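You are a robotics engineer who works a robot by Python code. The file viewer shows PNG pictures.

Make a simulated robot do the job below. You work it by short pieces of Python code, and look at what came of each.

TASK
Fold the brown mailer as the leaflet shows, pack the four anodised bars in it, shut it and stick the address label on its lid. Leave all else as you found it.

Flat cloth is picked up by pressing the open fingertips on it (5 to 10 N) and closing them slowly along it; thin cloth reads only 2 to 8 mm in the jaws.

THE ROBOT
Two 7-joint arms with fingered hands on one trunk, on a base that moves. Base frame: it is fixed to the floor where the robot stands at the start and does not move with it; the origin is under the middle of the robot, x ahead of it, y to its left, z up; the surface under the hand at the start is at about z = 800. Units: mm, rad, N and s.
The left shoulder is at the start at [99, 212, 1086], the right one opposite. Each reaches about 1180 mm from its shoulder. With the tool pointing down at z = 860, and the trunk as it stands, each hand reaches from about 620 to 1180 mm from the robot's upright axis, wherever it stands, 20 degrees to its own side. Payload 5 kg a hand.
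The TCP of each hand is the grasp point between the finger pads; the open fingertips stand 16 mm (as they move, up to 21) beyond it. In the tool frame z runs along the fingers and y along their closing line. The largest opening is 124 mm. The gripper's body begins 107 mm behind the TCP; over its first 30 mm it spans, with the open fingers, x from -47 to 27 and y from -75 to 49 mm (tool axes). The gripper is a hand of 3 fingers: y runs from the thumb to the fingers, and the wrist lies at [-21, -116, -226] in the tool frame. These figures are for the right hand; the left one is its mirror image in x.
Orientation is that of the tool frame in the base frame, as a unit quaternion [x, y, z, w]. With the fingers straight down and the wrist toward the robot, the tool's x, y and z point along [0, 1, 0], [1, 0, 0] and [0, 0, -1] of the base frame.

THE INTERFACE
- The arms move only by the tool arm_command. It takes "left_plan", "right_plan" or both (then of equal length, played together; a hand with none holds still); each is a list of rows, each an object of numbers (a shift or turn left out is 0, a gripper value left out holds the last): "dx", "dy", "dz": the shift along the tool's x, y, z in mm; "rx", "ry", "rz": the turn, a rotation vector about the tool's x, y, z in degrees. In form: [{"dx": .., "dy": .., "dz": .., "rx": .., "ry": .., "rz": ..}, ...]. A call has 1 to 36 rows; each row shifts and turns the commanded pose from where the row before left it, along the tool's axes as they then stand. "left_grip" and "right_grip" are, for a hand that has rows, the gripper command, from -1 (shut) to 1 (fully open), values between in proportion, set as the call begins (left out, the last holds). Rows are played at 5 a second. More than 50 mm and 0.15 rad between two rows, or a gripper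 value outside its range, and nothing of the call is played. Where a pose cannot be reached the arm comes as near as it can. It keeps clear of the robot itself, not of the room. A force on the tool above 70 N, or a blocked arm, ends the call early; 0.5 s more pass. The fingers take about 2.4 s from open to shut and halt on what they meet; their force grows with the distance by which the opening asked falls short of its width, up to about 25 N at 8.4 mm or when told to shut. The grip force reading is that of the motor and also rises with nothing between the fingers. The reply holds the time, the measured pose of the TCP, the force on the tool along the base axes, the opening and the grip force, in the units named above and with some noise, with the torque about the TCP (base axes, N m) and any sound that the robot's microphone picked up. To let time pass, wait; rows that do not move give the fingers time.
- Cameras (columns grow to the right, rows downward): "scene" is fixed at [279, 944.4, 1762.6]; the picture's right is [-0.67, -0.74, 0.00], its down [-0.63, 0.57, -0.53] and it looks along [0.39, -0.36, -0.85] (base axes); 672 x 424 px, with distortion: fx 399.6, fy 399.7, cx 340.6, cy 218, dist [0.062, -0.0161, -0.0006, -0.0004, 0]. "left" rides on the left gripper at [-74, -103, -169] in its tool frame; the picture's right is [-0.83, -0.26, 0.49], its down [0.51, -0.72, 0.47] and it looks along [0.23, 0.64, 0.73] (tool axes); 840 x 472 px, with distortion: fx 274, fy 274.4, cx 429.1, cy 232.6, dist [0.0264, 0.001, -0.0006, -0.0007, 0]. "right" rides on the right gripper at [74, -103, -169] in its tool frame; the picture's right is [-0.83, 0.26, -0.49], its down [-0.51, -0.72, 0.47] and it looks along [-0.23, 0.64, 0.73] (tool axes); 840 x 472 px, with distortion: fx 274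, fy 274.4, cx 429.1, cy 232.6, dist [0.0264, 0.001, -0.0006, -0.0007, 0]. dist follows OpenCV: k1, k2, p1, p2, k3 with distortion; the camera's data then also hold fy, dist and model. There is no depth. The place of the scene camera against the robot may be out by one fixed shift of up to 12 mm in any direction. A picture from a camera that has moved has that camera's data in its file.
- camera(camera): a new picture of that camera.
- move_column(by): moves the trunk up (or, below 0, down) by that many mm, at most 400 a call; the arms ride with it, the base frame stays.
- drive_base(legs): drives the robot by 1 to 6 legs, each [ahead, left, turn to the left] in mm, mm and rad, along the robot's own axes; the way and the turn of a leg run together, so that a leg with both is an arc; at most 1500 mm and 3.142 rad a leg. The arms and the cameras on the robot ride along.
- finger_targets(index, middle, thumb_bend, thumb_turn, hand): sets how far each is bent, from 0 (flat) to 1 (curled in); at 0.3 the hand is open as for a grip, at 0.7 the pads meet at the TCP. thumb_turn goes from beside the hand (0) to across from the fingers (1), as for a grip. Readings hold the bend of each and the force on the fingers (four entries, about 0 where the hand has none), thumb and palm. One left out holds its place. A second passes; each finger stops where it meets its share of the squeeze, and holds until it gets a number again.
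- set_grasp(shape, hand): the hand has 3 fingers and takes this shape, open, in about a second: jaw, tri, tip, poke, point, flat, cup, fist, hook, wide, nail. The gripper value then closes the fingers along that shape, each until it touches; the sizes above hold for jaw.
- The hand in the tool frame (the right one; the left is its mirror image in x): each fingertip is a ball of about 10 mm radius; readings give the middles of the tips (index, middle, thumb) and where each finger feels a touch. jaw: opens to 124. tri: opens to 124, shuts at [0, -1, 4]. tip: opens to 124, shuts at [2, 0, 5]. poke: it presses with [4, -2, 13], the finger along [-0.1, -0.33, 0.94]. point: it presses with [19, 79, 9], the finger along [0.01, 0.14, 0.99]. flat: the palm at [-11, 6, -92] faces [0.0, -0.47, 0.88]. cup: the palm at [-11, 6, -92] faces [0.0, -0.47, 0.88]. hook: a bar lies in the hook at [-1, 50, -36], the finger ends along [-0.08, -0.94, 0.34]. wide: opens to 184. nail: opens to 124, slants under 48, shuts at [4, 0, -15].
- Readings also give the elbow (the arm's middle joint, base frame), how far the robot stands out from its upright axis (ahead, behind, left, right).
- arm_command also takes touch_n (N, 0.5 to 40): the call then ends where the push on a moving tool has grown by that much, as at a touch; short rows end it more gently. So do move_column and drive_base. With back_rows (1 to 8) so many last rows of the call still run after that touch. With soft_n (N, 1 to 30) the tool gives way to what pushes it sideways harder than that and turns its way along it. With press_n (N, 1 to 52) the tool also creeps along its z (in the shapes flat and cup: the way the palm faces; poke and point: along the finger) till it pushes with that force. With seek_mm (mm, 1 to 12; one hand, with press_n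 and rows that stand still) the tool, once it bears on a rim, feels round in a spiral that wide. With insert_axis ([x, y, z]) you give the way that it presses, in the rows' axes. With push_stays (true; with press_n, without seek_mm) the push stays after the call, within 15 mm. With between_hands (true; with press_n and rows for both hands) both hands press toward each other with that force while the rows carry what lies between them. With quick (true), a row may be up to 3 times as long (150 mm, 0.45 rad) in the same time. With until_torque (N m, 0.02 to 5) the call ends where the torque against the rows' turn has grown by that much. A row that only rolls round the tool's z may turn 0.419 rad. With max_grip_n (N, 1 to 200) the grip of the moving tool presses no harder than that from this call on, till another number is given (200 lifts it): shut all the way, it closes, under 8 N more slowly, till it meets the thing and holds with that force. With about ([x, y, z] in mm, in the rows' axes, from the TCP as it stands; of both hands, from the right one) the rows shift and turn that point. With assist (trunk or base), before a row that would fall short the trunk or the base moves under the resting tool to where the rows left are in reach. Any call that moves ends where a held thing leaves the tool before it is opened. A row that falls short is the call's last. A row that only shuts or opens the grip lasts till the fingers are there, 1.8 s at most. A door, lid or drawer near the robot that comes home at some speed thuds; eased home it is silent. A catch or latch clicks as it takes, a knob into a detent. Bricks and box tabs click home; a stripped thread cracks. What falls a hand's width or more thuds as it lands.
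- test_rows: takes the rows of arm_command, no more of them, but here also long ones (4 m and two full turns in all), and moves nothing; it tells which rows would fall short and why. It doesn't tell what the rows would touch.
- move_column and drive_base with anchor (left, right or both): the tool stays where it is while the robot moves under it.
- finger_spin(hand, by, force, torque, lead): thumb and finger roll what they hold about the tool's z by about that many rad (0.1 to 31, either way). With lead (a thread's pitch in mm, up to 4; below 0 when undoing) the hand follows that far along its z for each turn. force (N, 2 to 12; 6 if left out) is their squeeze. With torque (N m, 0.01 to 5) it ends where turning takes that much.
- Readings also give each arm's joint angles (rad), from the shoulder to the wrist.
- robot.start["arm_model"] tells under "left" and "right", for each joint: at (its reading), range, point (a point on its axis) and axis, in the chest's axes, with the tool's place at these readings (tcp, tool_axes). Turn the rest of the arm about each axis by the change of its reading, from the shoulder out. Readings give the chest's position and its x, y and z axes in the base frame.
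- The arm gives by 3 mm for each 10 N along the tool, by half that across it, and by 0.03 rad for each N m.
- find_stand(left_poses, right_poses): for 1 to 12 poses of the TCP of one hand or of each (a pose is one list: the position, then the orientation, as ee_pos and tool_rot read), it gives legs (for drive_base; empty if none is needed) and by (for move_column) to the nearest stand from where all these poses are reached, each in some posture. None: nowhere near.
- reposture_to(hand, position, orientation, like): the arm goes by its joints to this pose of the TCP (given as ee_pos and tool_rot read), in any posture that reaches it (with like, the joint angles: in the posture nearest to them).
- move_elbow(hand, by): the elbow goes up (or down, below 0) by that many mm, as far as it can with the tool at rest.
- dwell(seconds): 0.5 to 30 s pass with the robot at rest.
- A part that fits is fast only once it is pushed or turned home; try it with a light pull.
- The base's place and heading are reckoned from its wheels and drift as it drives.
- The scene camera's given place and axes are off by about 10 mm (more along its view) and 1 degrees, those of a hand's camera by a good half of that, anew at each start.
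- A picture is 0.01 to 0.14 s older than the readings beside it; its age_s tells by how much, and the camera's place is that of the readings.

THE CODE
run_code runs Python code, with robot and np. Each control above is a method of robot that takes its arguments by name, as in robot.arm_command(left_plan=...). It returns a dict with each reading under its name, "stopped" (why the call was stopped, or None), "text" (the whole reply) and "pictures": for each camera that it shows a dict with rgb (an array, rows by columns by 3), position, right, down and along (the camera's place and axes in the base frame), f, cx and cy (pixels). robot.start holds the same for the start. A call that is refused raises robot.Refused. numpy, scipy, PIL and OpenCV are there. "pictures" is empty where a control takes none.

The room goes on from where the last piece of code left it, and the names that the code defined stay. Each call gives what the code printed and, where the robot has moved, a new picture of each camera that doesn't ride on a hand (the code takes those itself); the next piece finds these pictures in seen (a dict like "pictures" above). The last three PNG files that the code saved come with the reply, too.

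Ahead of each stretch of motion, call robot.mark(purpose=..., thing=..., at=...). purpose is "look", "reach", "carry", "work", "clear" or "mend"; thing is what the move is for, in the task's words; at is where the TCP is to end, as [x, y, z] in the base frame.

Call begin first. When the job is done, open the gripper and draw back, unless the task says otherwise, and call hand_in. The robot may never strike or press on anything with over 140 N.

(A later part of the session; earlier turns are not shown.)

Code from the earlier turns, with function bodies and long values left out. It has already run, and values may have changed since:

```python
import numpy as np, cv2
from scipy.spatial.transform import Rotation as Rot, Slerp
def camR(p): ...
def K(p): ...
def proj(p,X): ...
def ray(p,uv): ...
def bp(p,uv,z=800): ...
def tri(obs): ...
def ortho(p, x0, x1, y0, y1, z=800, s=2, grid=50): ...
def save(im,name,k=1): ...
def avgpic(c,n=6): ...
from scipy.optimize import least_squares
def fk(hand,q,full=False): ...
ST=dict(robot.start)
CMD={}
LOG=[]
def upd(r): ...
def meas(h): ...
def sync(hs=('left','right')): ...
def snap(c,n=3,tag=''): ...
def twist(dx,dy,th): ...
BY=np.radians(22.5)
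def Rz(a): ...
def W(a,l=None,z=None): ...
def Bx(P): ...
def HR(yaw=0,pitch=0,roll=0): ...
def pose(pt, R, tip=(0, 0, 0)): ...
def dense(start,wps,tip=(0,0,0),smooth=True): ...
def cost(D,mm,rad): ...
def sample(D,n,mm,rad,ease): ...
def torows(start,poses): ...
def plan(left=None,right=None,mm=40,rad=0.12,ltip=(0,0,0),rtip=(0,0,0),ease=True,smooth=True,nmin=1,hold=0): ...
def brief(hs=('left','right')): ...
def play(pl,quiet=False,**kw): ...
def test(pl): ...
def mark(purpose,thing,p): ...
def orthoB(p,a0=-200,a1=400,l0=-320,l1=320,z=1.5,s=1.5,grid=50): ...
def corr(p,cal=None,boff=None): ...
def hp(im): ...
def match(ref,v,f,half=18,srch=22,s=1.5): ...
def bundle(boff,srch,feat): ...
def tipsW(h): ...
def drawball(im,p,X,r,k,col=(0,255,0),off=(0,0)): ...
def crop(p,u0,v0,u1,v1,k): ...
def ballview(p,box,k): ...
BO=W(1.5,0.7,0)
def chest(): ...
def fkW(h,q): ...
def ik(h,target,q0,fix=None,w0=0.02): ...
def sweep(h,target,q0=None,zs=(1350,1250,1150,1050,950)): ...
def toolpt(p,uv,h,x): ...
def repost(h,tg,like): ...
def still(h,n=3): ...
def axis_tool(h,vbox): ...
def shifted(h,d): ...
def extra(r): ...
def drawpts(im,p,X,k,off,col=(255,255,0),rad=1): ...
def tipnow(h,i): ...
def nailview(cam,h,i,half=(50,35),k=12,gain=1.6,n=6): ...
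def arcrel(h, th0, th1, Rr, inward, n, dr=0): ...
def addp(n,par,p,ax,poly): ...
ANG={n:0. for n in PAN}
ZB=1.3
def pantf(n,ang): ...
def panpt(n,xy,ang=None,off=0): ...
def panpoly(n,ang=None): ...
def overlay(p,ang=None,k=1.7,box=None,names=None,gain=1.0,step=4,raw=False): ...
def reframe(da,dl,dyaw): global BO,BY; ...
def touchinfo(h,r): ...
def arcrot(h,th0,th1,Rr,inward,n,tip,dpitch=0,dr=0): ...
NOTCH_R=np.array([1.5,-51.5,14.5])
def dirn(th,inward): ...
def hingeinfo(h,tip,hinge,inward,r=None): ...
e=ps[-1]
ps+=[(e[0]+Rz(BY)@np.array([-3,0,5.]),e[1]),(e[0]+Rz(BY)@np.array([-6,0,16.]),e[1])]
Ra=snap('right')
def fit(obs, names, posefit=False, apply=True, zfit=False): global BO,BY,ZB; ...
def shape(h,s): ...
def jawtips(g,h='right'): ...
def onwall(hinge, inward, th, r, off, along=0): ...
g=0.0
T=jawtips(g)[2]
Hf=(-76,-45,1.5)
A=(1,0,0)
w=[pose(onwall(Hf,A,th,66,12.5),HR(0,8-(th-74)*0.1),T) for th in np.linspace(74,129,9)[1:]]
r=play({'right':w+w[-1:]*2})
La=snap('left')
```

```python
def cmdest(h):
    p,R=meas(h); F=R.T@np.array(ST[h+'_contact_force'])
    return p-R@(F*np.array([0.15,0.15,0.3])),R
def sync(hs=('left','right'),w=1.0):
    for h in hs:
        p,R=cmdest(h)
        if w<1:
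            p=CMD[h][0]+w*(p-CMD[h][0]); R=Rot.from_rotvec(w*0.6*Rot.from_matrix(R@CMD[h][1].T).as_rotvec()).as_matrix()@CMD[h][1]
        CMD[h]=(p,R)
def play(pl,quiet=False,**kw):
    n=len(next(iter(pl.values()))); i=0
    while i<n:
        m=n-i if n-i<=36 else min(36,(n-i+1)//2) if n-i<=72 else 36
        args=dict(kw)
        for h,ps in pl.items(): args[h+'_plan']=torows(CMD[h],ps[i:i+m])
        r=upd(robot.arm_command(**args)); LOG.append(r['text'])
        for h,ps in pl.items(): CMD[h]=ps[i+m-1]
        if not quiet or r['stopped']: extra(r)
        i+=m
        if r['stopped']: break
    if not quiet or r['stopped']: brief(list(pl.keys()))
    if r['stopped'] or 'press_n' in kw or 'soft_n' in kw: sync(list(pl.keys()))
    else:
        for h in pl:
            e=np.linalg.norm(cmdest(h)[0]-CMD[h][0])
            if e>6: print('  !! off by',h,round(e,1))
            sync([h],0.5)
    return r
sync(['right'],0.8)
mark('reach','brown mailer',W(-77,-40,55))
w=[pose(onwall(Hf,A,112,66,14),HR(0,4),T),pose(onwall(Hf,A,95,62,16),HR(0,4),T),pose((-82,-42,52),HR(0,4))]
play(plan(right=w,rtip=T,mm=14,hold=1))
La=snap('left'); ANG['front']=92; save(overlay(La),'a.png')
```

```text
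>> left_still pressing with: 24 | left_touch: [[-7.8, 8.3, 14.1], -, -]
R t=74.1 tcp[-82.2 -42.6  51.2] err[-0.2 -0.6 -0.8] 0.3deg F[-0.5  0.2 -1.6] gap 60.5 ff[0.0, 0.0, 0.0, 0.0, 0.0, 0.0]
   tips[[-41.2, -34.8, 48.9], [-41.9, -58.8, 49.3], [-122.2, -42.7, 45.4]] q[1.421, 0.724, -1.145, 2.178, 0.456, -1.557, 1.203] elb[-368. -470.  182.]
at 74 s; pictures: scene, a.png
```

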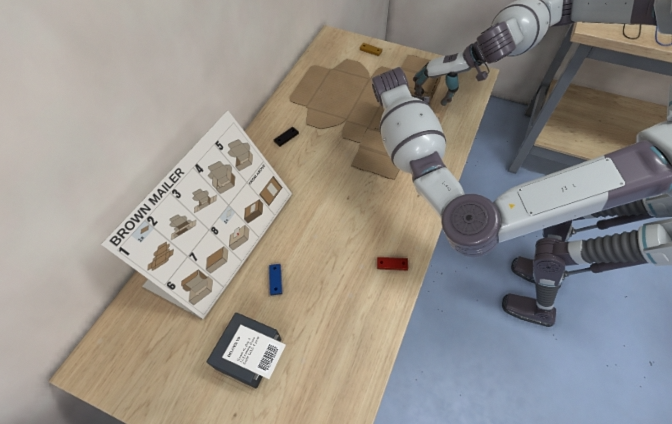

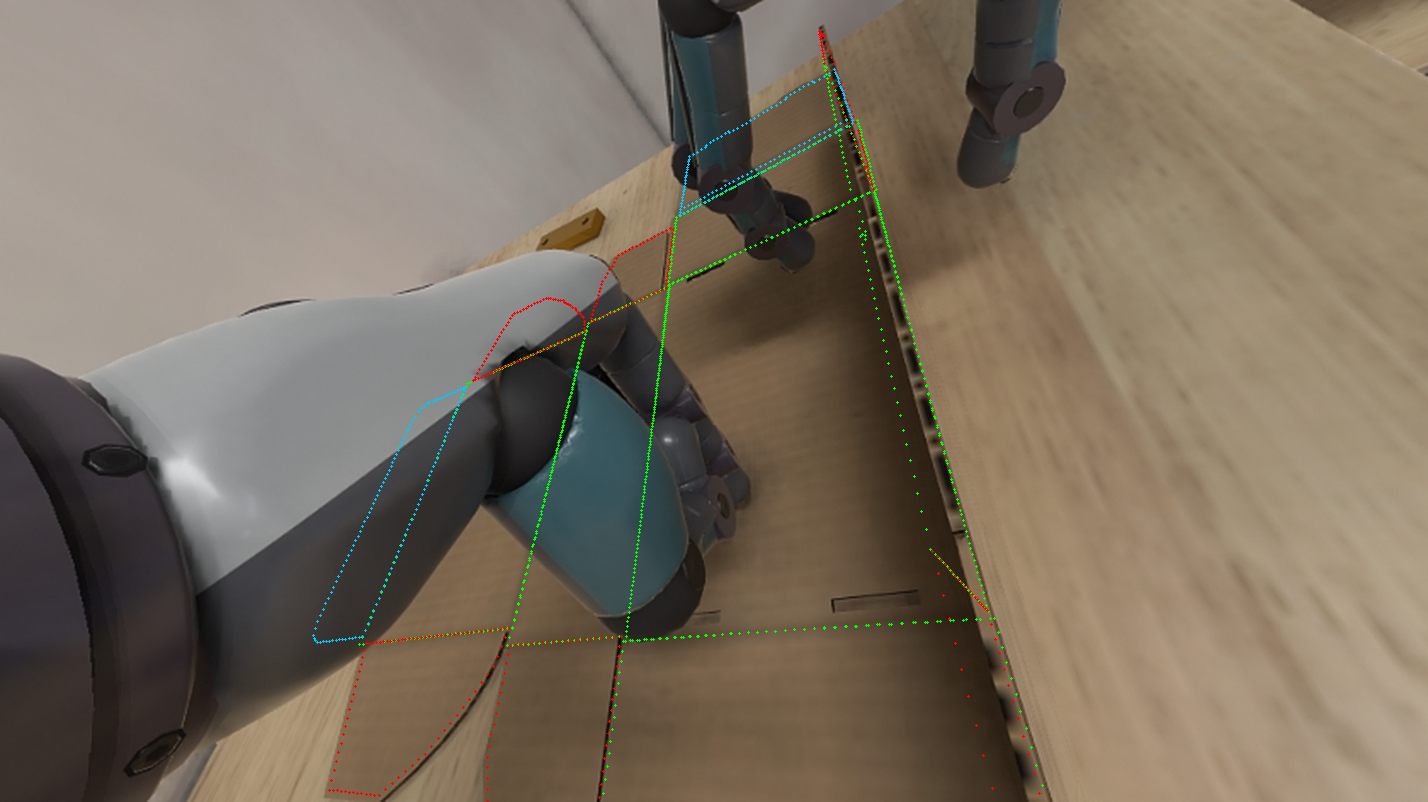

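```python
ANG['front']=89
mark('reach','brown mailer',W(-78,-42,52))
play(plan(right=[pose((-78,-42,52),HR(0,0))],nmin=3,hold=5),right_grip=-1,max_grip_n=14)
sync(['left'])
tgL=pose((70,400,90),HR(-90,16))
sweep('left',pose((50,215,30),HR(-92,16)),zs=(1100,1000))
mark('reach','brown mailer',tgL[0])
pl=plan(left=[pose((22,80,70),HR(-73,0)),pose((45,240,110),HR(-82,8)),tgL]); test(pl)
play(pl)
shape('left','flat')
La=snap('left');Ra=snap('right'); save(overlay(La),'a.png'); save(overlay(Ra),'b.png')
```

```text
>> left_mean force: [-0.6, 3.88, 23.91] | left_still pressing with: 24 | left_touch: [[-8.1, 8.9, 14.7], -, -] | right_mean force: [0.16, -0.05, -0.11]
R t=76.2 tcp[-77.2 -41.1  53.2] err[0.8 0.9 1.2] 0.5deg F[ 0.2 -0.5 -0.4] gap 8.9 ff[0.2, 0.2, 0.0, 0.0, 0.0, 0.0]
   tips[[-67.1, -33.1, 48.4], [-67.3, -55.8, 48.3], [-96.8, -41.2, 50.3]] q[1.436, 0.709, -1.122, 2.136, 0.546, -1.571, 1.173] elb[-360. -466.  182.]
   1100 [ 1.78  0.81 -1.47  1.29  2.33 -1.09 -1.43] err 0.0 margin 0.53 elbow [-319.  567.  300.]
   1000 [ 1.46  0.72 -0.9   1.29  1.94 -1.31 -1.27] err 0.0 margin 0.69 elbow [-339.  538.  200.]
test: every row is in reach
left fingertips at the last pose, as now bent (base frame): [[812.0, 485.0, 882.0], [818.0, 514.0, 940.0], [800.0, 503.0, 934.0]]
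  >> right_touch: [[7.9, -3.7, 5.5], [-14.7, -3.0, 6.8], [2.0, -6.0, 3.4]]
L t=79.2 tcp[ 69.6 400.9  87.6] err[-0.4  0.9 -2.4] 0.6deg F[ 0.6 -0.1 -1.1] gap 0.0 ff[0.0, 0.0, 0.1, 0.1, 0.0, 0.0]
   tips[[65.1, 398.8, 84.2], [83.2, 421.3, 140.8], [61.3, 417.7, 134.9]] q[1.564, 0.843, -0.878, 1.061, 2.047, -1.536, -1.447] elb[-351.  585.  256.]
  >> right_touch: [[8.1, -2.5, 5.9], [-15.2, -2.7, 5.4], [0.4, -5.4, 3.3]]
  shape left flat [[-14.2, 115.2, -26.1], [14.9, 127.4, -20.1], [-54.3, 66.5, -56.3]] [0.02, 0.02, 0.34, 0.24]
at 80 s; pictures: scene, a.png, b.png
```

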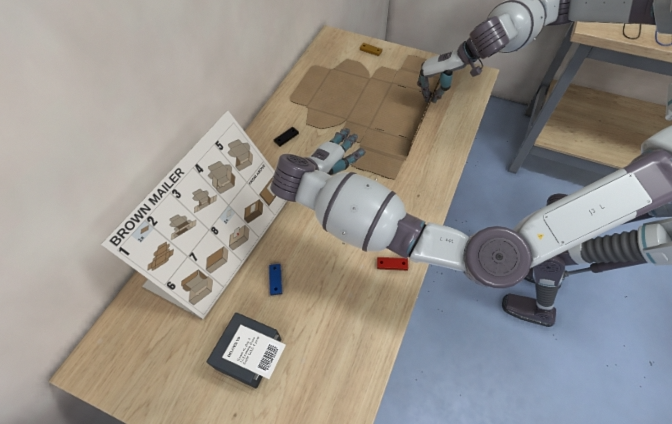

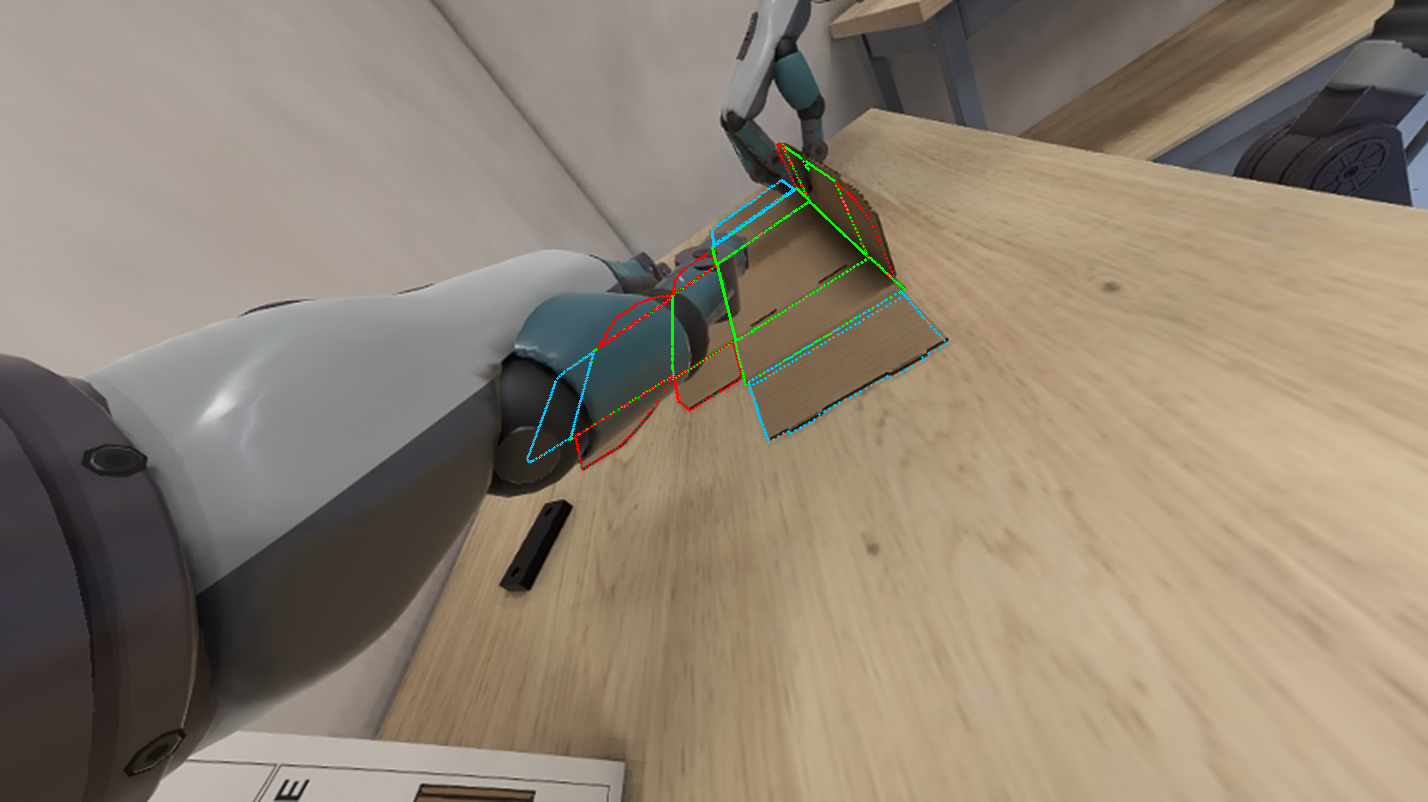

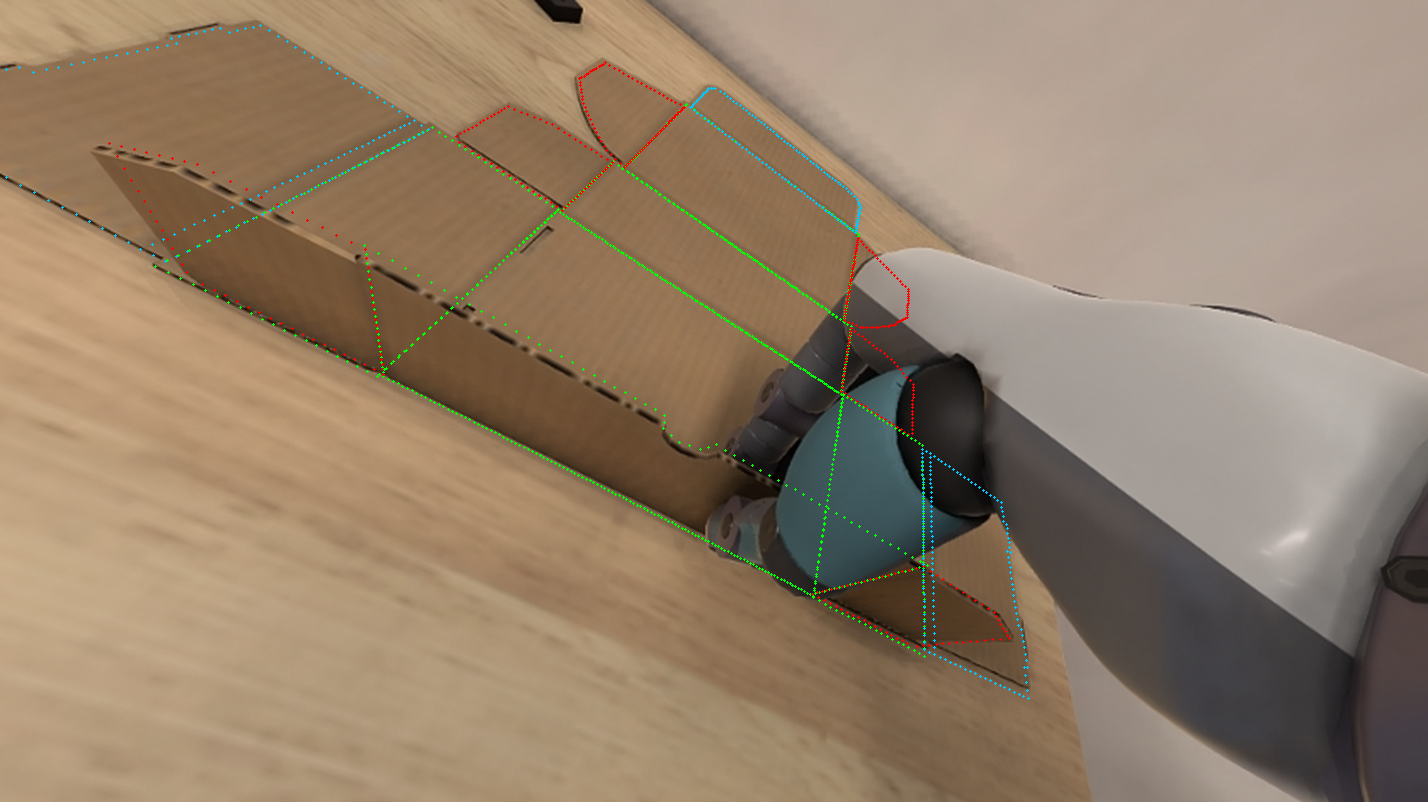

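```python
def liftpose(af,h,tilt,l=-42):
    t=np.radians(tilt)
    return pose((af-1.5+51*np.sin(t),l,1.3+h+51*np.cos(t)),HR(0,-tilt))
wl=[liftpose(-85,50,5),liftpose(-110,130,12),liftpose(-141,205,18)]
pl=plan(right=wl,mm=25); test(pl)
sweep('right',wl[-1],zs=(1300,1200,1100))
TH_LF=np.array([-54.3,66.5,-56.3]); IX_LF=np.array([-14.2,115.2,-26.1]); MD_LF=np.array([14.9,127.4,-20.1])
sweep('left',pose((28,92,27),HR(-95,18),TH_LF),zs=(1100,1000))
```

```text
test: every row is in reach
right fingertips at the last pose, as now bent (base frame): [[808.0, 15.0, 1048.0], [818.0, -6.0, 1048.0], [796.0, 1.0, 1054.0]]
   1300 [ 2.35  0.76 -1.65  2.09  1.46 -1.48  1.32] err 0.0 margin 0.42 elbow [-316. -481.  500.]
   1200 [ 2.04  0.74 -1.29  2.09  1.34 -1.72  1.28] err 0.0 margin 0.29 elbow [-298. -473.  400.]
   1100 [ 1.77  0.63 -0.96  2.09  1.19 -1.96  1.2 ] err 0.0 margin 0.05 elbow [-286. -438.  300.]
   1100 [ 1.85  0.58 -1.78  1.04  2.64 -1.02 -1.68] err 0.0 margin 0.22 elbow [-252.  476.  300.]
   1000 [ 1.54  0.55 -1.13  1.04  2.07 -1.22 -1.47] err 0.0 margin 0.79 elbow [-286.  466.  200.]
at 80 s; pictures: scene
```

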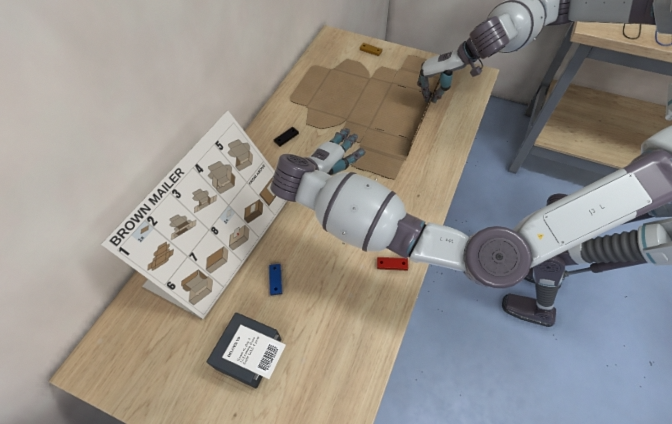

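```python
mark('carry','brown mailer',wl[-1][0])
r=play(pl)
La=snap('left');Ra=snap('right'); save(La['rgb'],'a.png',1.7); save(Ra['rgb'],'b.png',1.7)
```

```text
>> right_touch: [[7.8, -3.5, 5.5], [-14.3, -2.6, 5.7], [-0.2, -6.2, 4.2]]
R t=83.5 tcp[-126.6  -42.3  253. ] err[ 0.1 -0.3 -1.8] 0.2deg F[ 0.6 -0.1 -0.5] gap 0.2 ff[9.2, 4.2, 0.0, 0.1, 13.0, 0.1]
   tips[[-123.9, -33.6, 247.4], [-123.5, -57.4, 246.0], [-141.1, -41.8, 252.8]] q[1.941, 0.709, -1.176, 2.091, 1.293, -1.796, 1.26] elb[-294. -466.  366.]
at 84 s; pictures: scene, a.png, b.png
```

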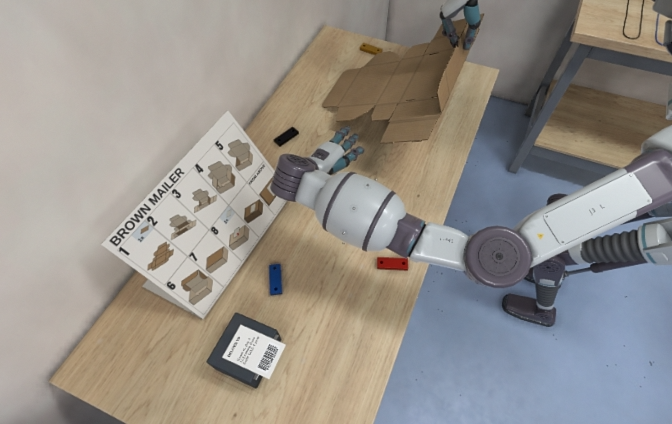

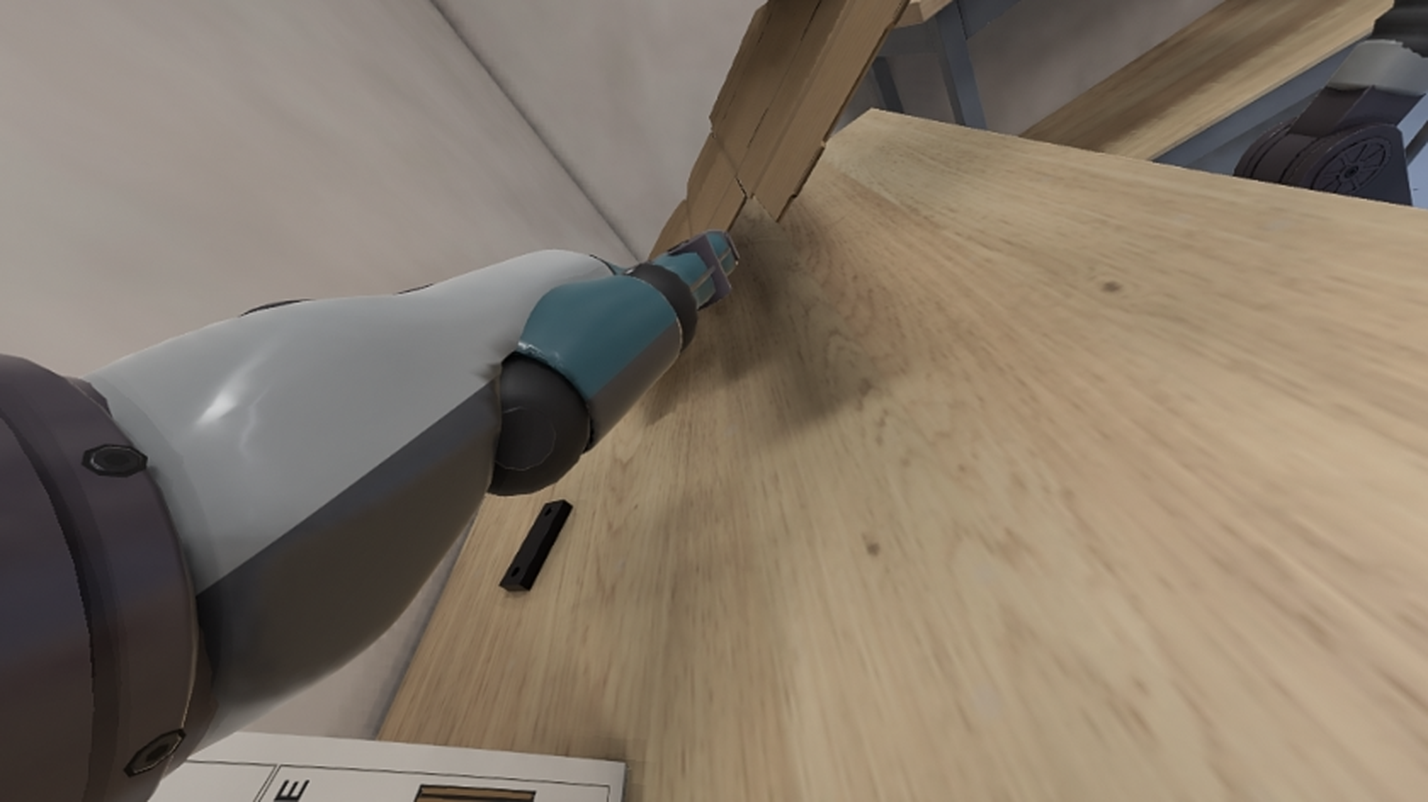

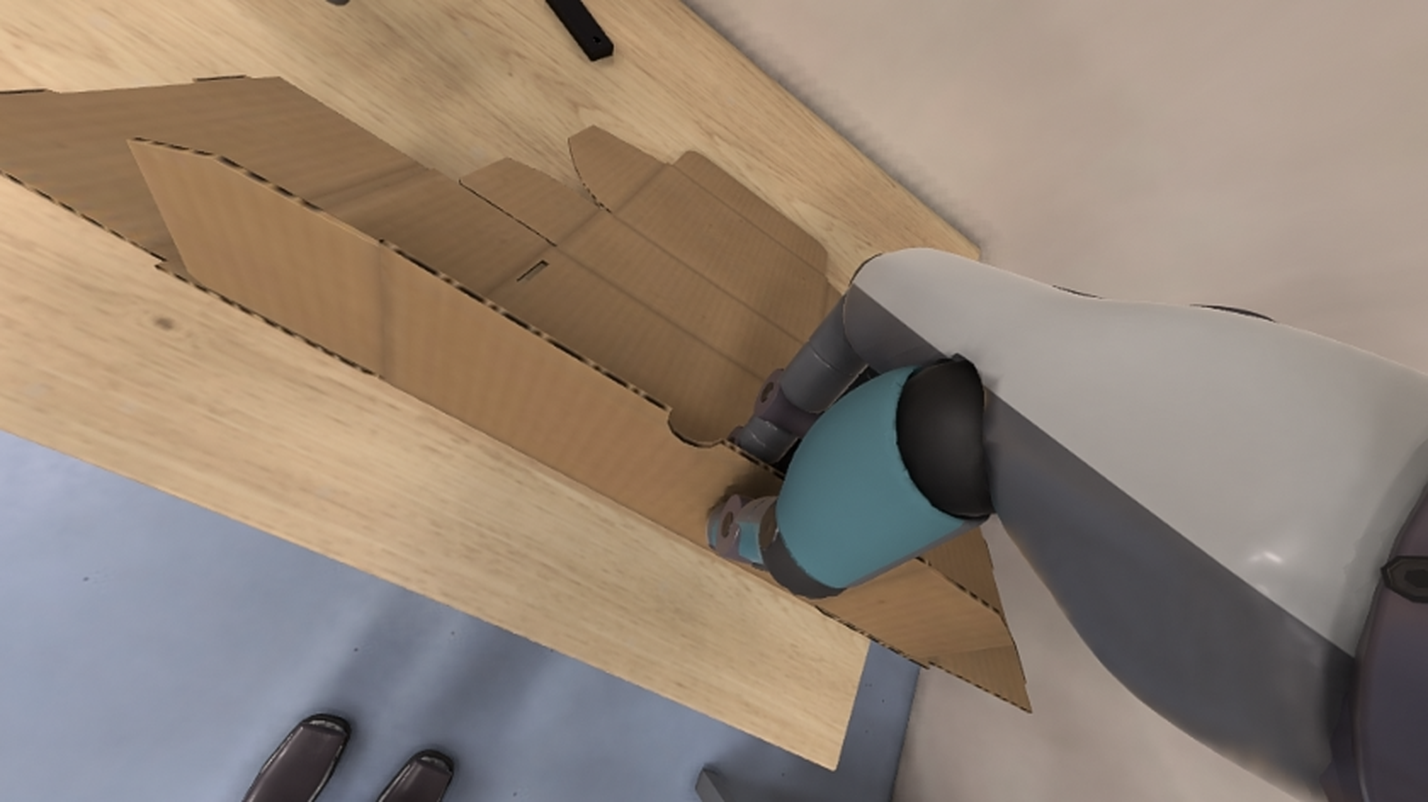

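```python
def sc(n=6):
    p=avgpic('scene',n); p['cam']='scene'; return p
print(ST['left_fingertips'],ST['left_bend']); brief(['left'])
Sa=sc(); save(crop(Sa,290,0,510,200,6),'a.png')
```

```text
[[-16.1, 115.3, -25.2], [15.3, 131.1, -24.8], [-50.9, 69.1, -58.1]] [0.01, 0.0, 0.7, 0.0]
L t=83.5 tcp[ 69.7 401.   87.5] err[-0.   0.5 -1.5] 0.5deg F[-0.8  0.1  0.1] gap 0.0 ff[0.1, 0.0, 0.0, 0.0, 0.0, 0.0]
   tips[[54.1, 296.5, 142.6], [85.5, 281.2, 146.2], [19.4, 349.8, 162.2]] q[1.562, 0.843, -0.88, 1.061, 2.046, -1.534, -1.447] elb[-350.  585.  258.]
at 84 s; pictures: a.png
```

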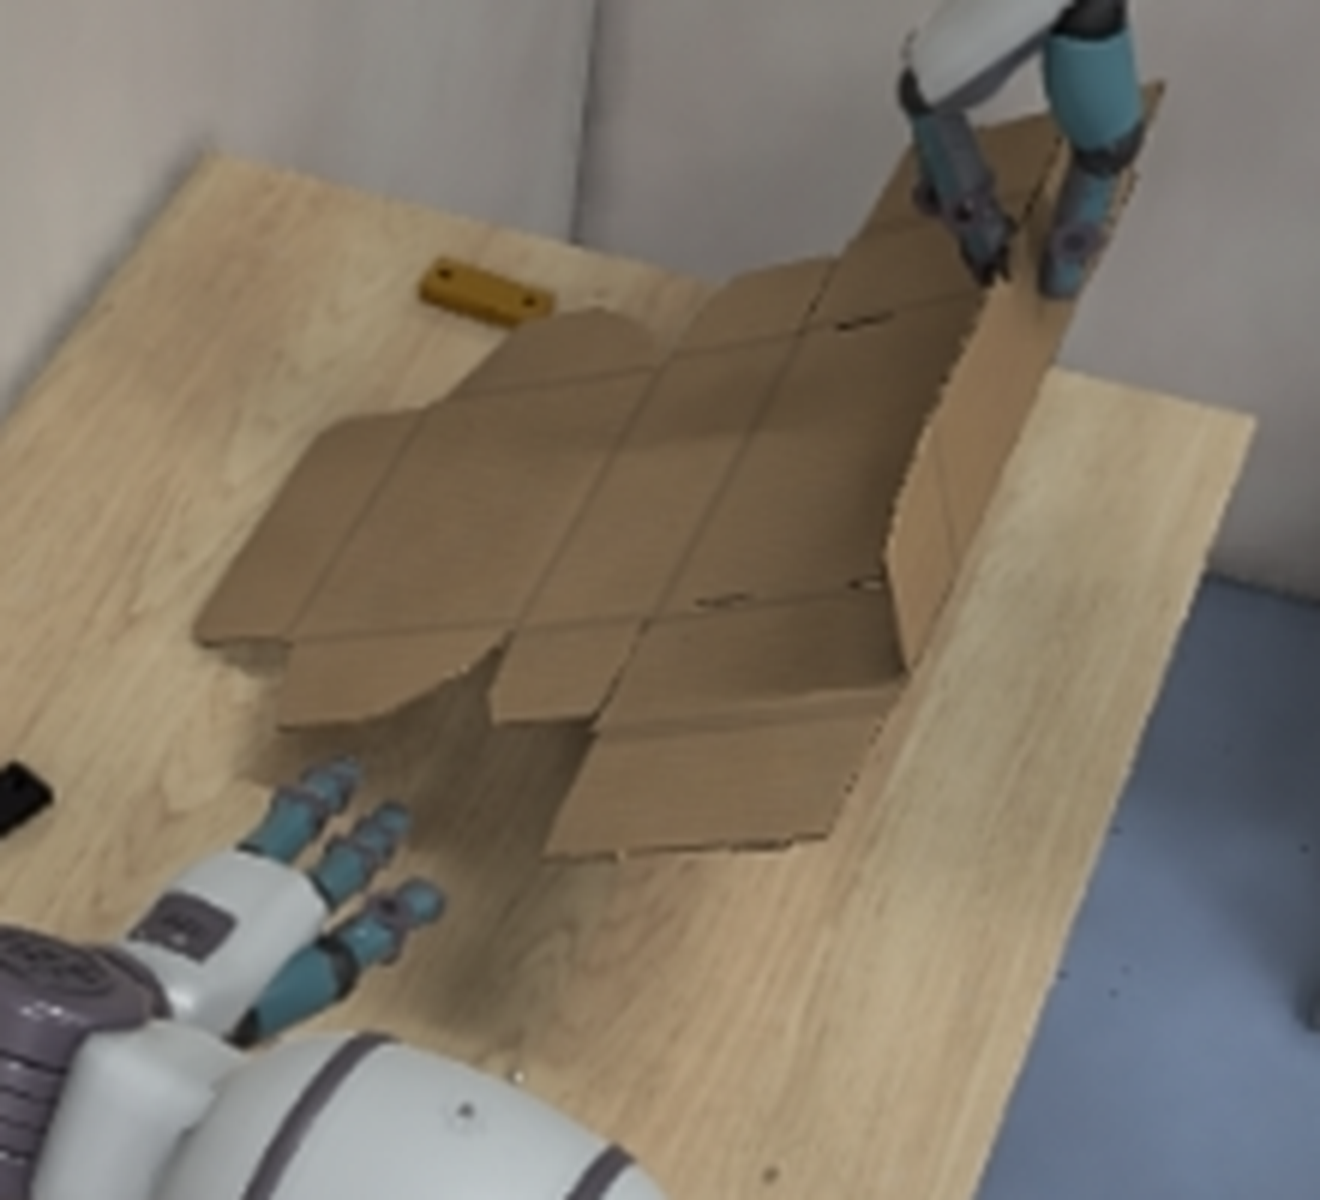

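```python
def T2(*obs):
    X,res=tri([(corr(p),np.array(uv)/k-0.5+np.array(off)) for p,uv,k,off in obs]); return Bx(X).round(1),np.round(res,1).tolist()
o=(290,0)
for n,us,ur in [('ear far',(493,722),(507,157)),('back crease',(647,622),(556,245)),('dust near',(360,722),(569,139)),('dust far',(277,728),(594,126)),('side corner',(543,860),(280,77)),('lid crease',(508,636),(611,211)),('tuck crease',(290,642),(673,165))]:
    print(n,T2((Sa,us,6,o),(Ra,ur,1.7,(0,0))))
```

```text
ear far (array([ 46.7, 181.6, 106.5]), [[0.0, 0.0], [0.0, -0.0]])
back crease (array([ -6.7, 112.8, 131.5]), [[-0.0, -0.1], [-0.1, 0.1]])
dust near (array([121.9, 171.9,  68.7]), [[0.1, 0.1], [0.2, -0.2]])
dust far (array([169.7, 171.2,  45.2]), [[0.1, 0.1], [0.2, -0.2]])
side corner (array([-13.5, 281. , 134.6]), [[-0.4, -0.3], [-1.0, 1.0]])
lid crease (array([ 67.6, 105.5,  90.9]), [[-0.2, -0.3], [-0.5, 0.6]])
tuck crease (array([197. ,  94.8,  32. ]), [[-0.3, -0.4], [-0.7, 0.6]])
at 84 s; pictures: none, as the robot has not moved
```

```python
TH_LF=np.array([-50.9,69.1,-58.1]); IX_LF=np.array([-16.1,115.3,-25.2]); MD_LF=np.array([15.3,131.1,-24.8])
RL=HR(-92,25)
wl=[pose((28,325,85),HR(-91,21),TH_LF),pose((30,262,32),RL,TH_LF),pose((30,200,28),RL,TH_LF),pose((30,86,28),RL,TH_LF)]
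mark('reach','brown mailer',wl[-1][0])
pl=plan(left=wl,right=[liftpose(-143,222,20)],ltip=TH_LF,mm=25); test(pl)
r=play(pl)
La=snap('left');Ra=snap('right'); save(La['rgb'],'a.png',1.7); Sa=sc(); save(crop(Sa,290,0,510,200,6),'b.png')
```

```text
test: every row is in reach
left fingertips at the last pose, as now bent (base frame): [[954.0, 148.0, 813.0], [988.0, 145.0, 818.0], [901.0, 187.0, 823.0]]
right fingertips at the last pose, as now bent (base frame): [[808.0, 15.0, 1065.0], [818.0, -6.0, 1065.0], [795.0, 2.0, 1072.0]]
  >> right_touch: [[7.7, -2.3, 4.7], [-15.8, -2.6, 5.0], [1.0, -4.1, 3.2]]
L t=87.1 tcp[ 82.1 123.  -58.3] err[-0.1  0.7 -4.4] 0.5deg F[ 0.5 -0.4  0.2] gap 0.0 ff[0.0, 0.1, 0.0, 0.0, 0.1, 0.0]
   tips[[63.0, 29.2, 12.5], [93.9, 13.6, 18.6], [30.2, 86.0, 23.4]] q[1.419, 0.517, -0.93, 1.044, 2.021, -1.232, -1.473] elb[-308.  458.  156.]
R t=87.1 tcp[-125.3  -41.6  271.9] err[1.7 0.4 0.7] 0.4deg F[ 0.6 -0.3  0. ] gap 0.2 ff[9.8, 4.2, 0.0, 0.0, 13.8, 0.1]
   tips[[-122.9, -32.9, 266.2], [-122.5, -56.7, 264.8], [-139.3, -41.0, 273.4]] q[2.019, 0.709, -1.218, 2.056, 1.379, -1.785, 1.26] elb[-289. -465.  392.]
at 87 s; pictures: scene, a.png, b.png
```

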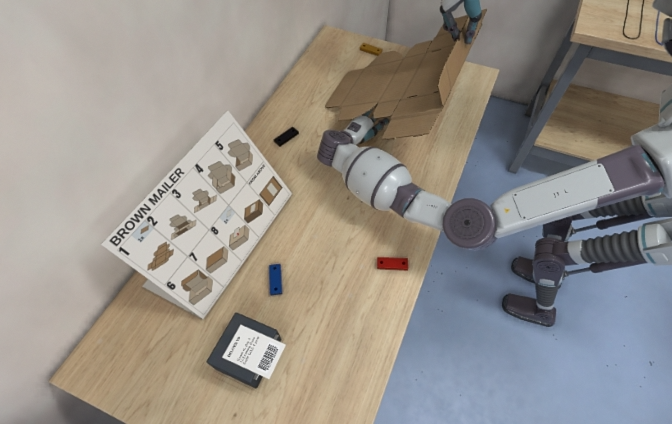

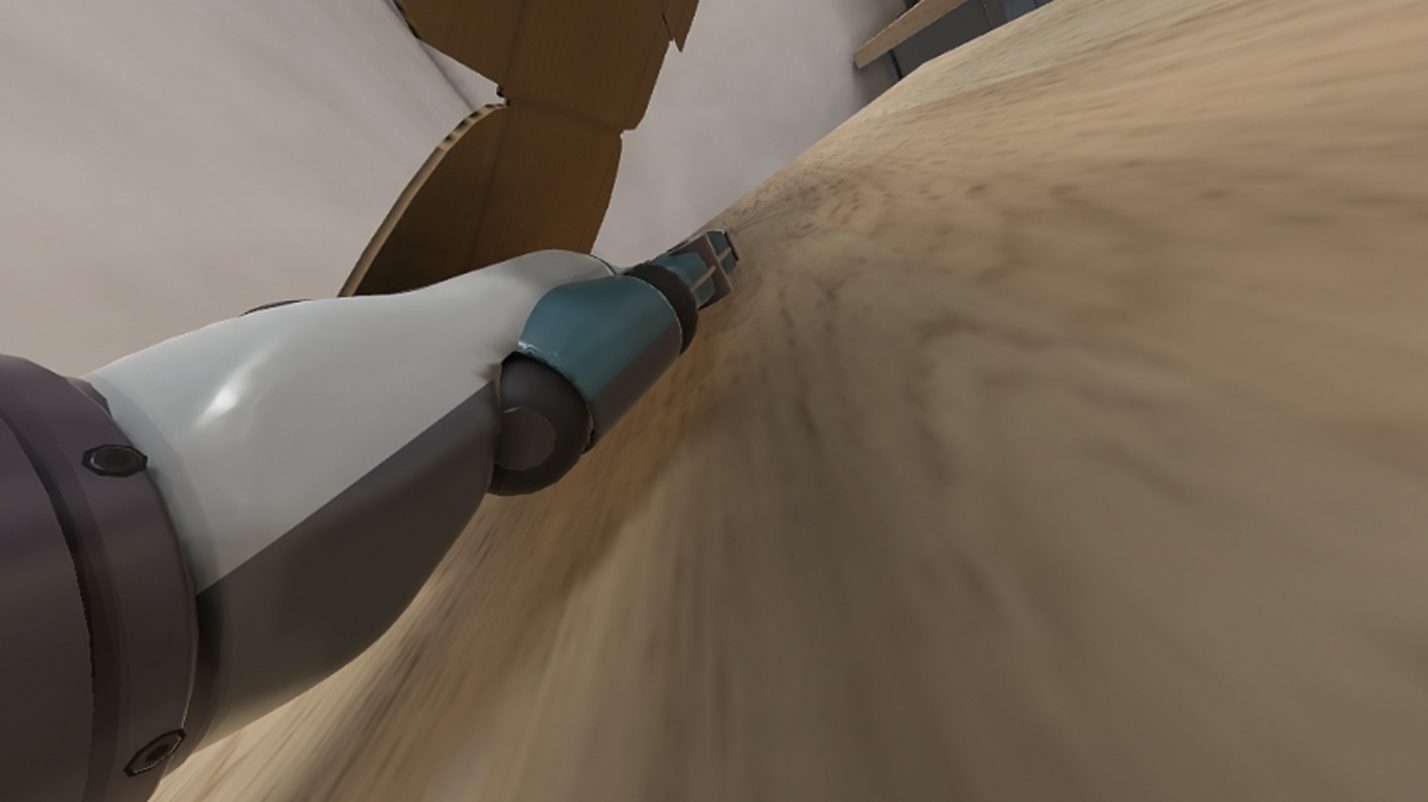

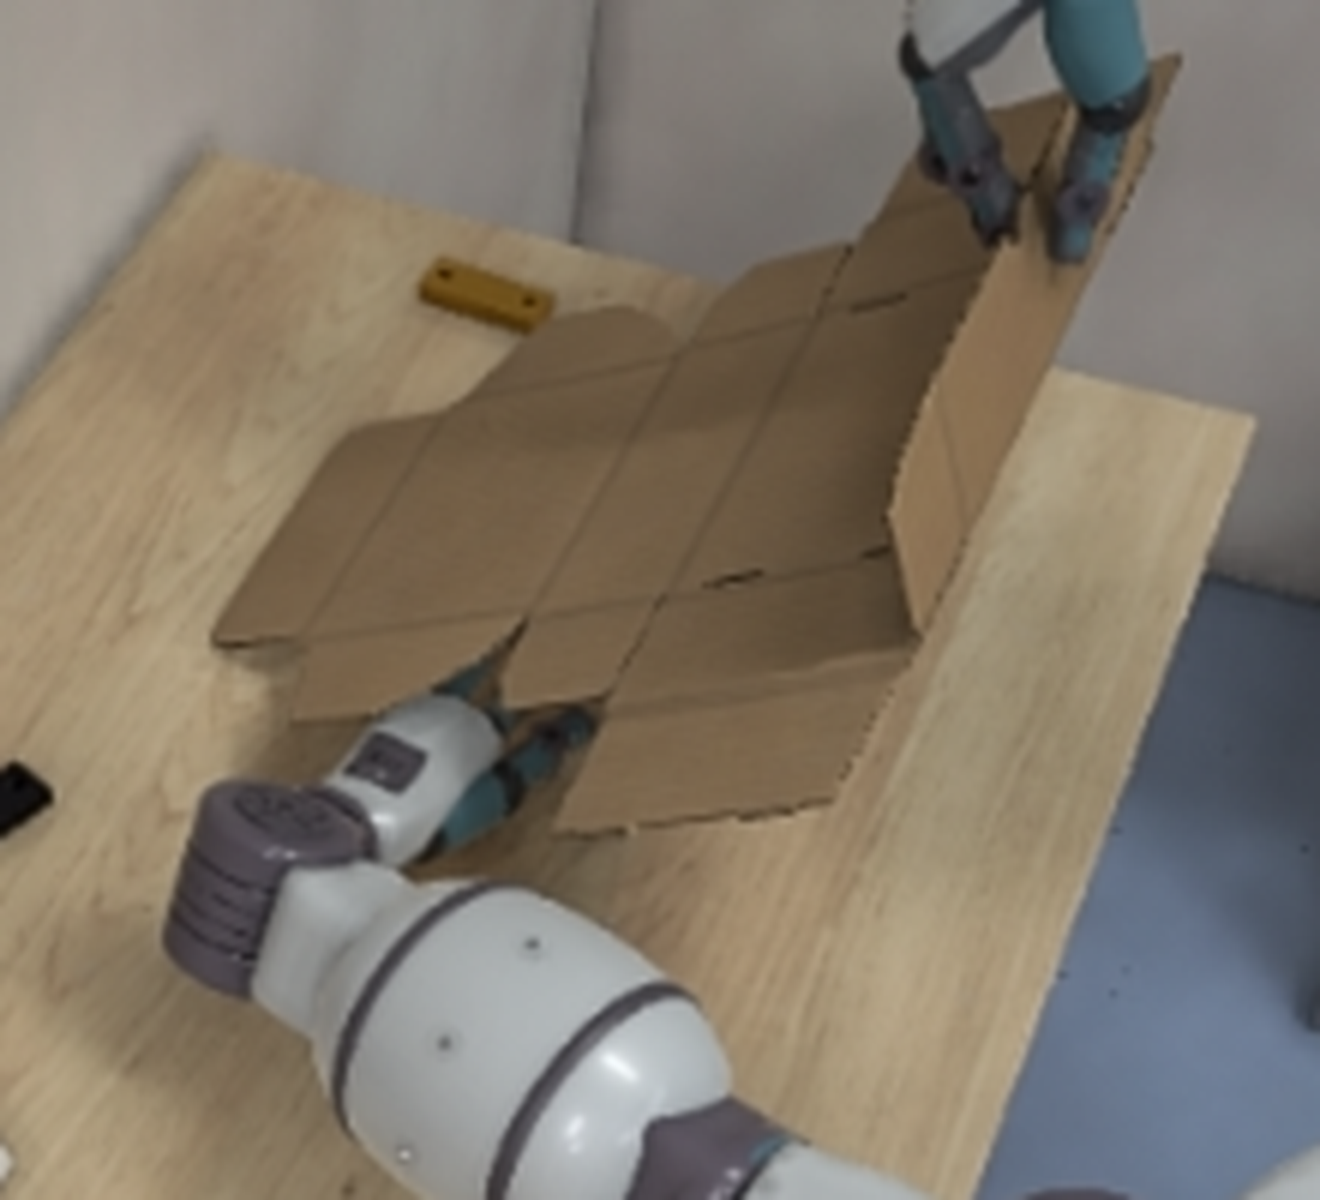

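```python
wl=[liftpose(-158,130,10,-38),liftpose(-168,50,0,-37),liftpose(-170,3,-6,-37)]
mark('carry','brown mailer',wl[-1][0])
r=play(plan(right=wl,mm=22)); brief(['left'])
La=snap('left');Ra=snap('right'); save(La['rgb'],'a.png',1.7); save(Ra['rgb'],'b.png',1.7); Sa=sc(); save(crop(Sa,290,0,510,200,6),'c.png')
```

```text
>> right_touch: [[9.2, -2.7, 6.4], [-15.2, -3.1, 5.2], [1.3, -5.9, 2.5]]
R t=90.0 tcp[-176.9  -39.2   55.8] err[-0.1 -2.2  0.8] 0.2deg F[ 0.7 -0.6 -0.7] gap 0.2 ff[9.3, 4.6, 0.0, 0.0, 13.6, 0.0]
   tips[[-172.3, -30.8, 51.5], [-171.3, -54.3, 50.7], [-189.9, -38.5, 51.3]] q[1.696, 0.812, -1.55, 2.416, 0.443, -1.597, 1.559] elb[-348. -501.  270.]
L t=90.0 tcp[ 82.2 123.5 -58.3] err[ 0.1  0.8 -2.2] 0.2deg F[ 0.  0. -2.] gap 0.0 ff[0.0, 0.0, 0.0, 0.0, 0.1, 0.8]
   tips[[62.8, 29.9, 12.7], [93.7, 14.2, 18.9], [30.1, 86.8, 23.4]] q[1.419, 0.518, -0.929, 1.045, 2.023, -1.23, -1.473] elb[-309.  457.  153.]
at 90 s; pictures: scene, a.png, b.png, c.png
```

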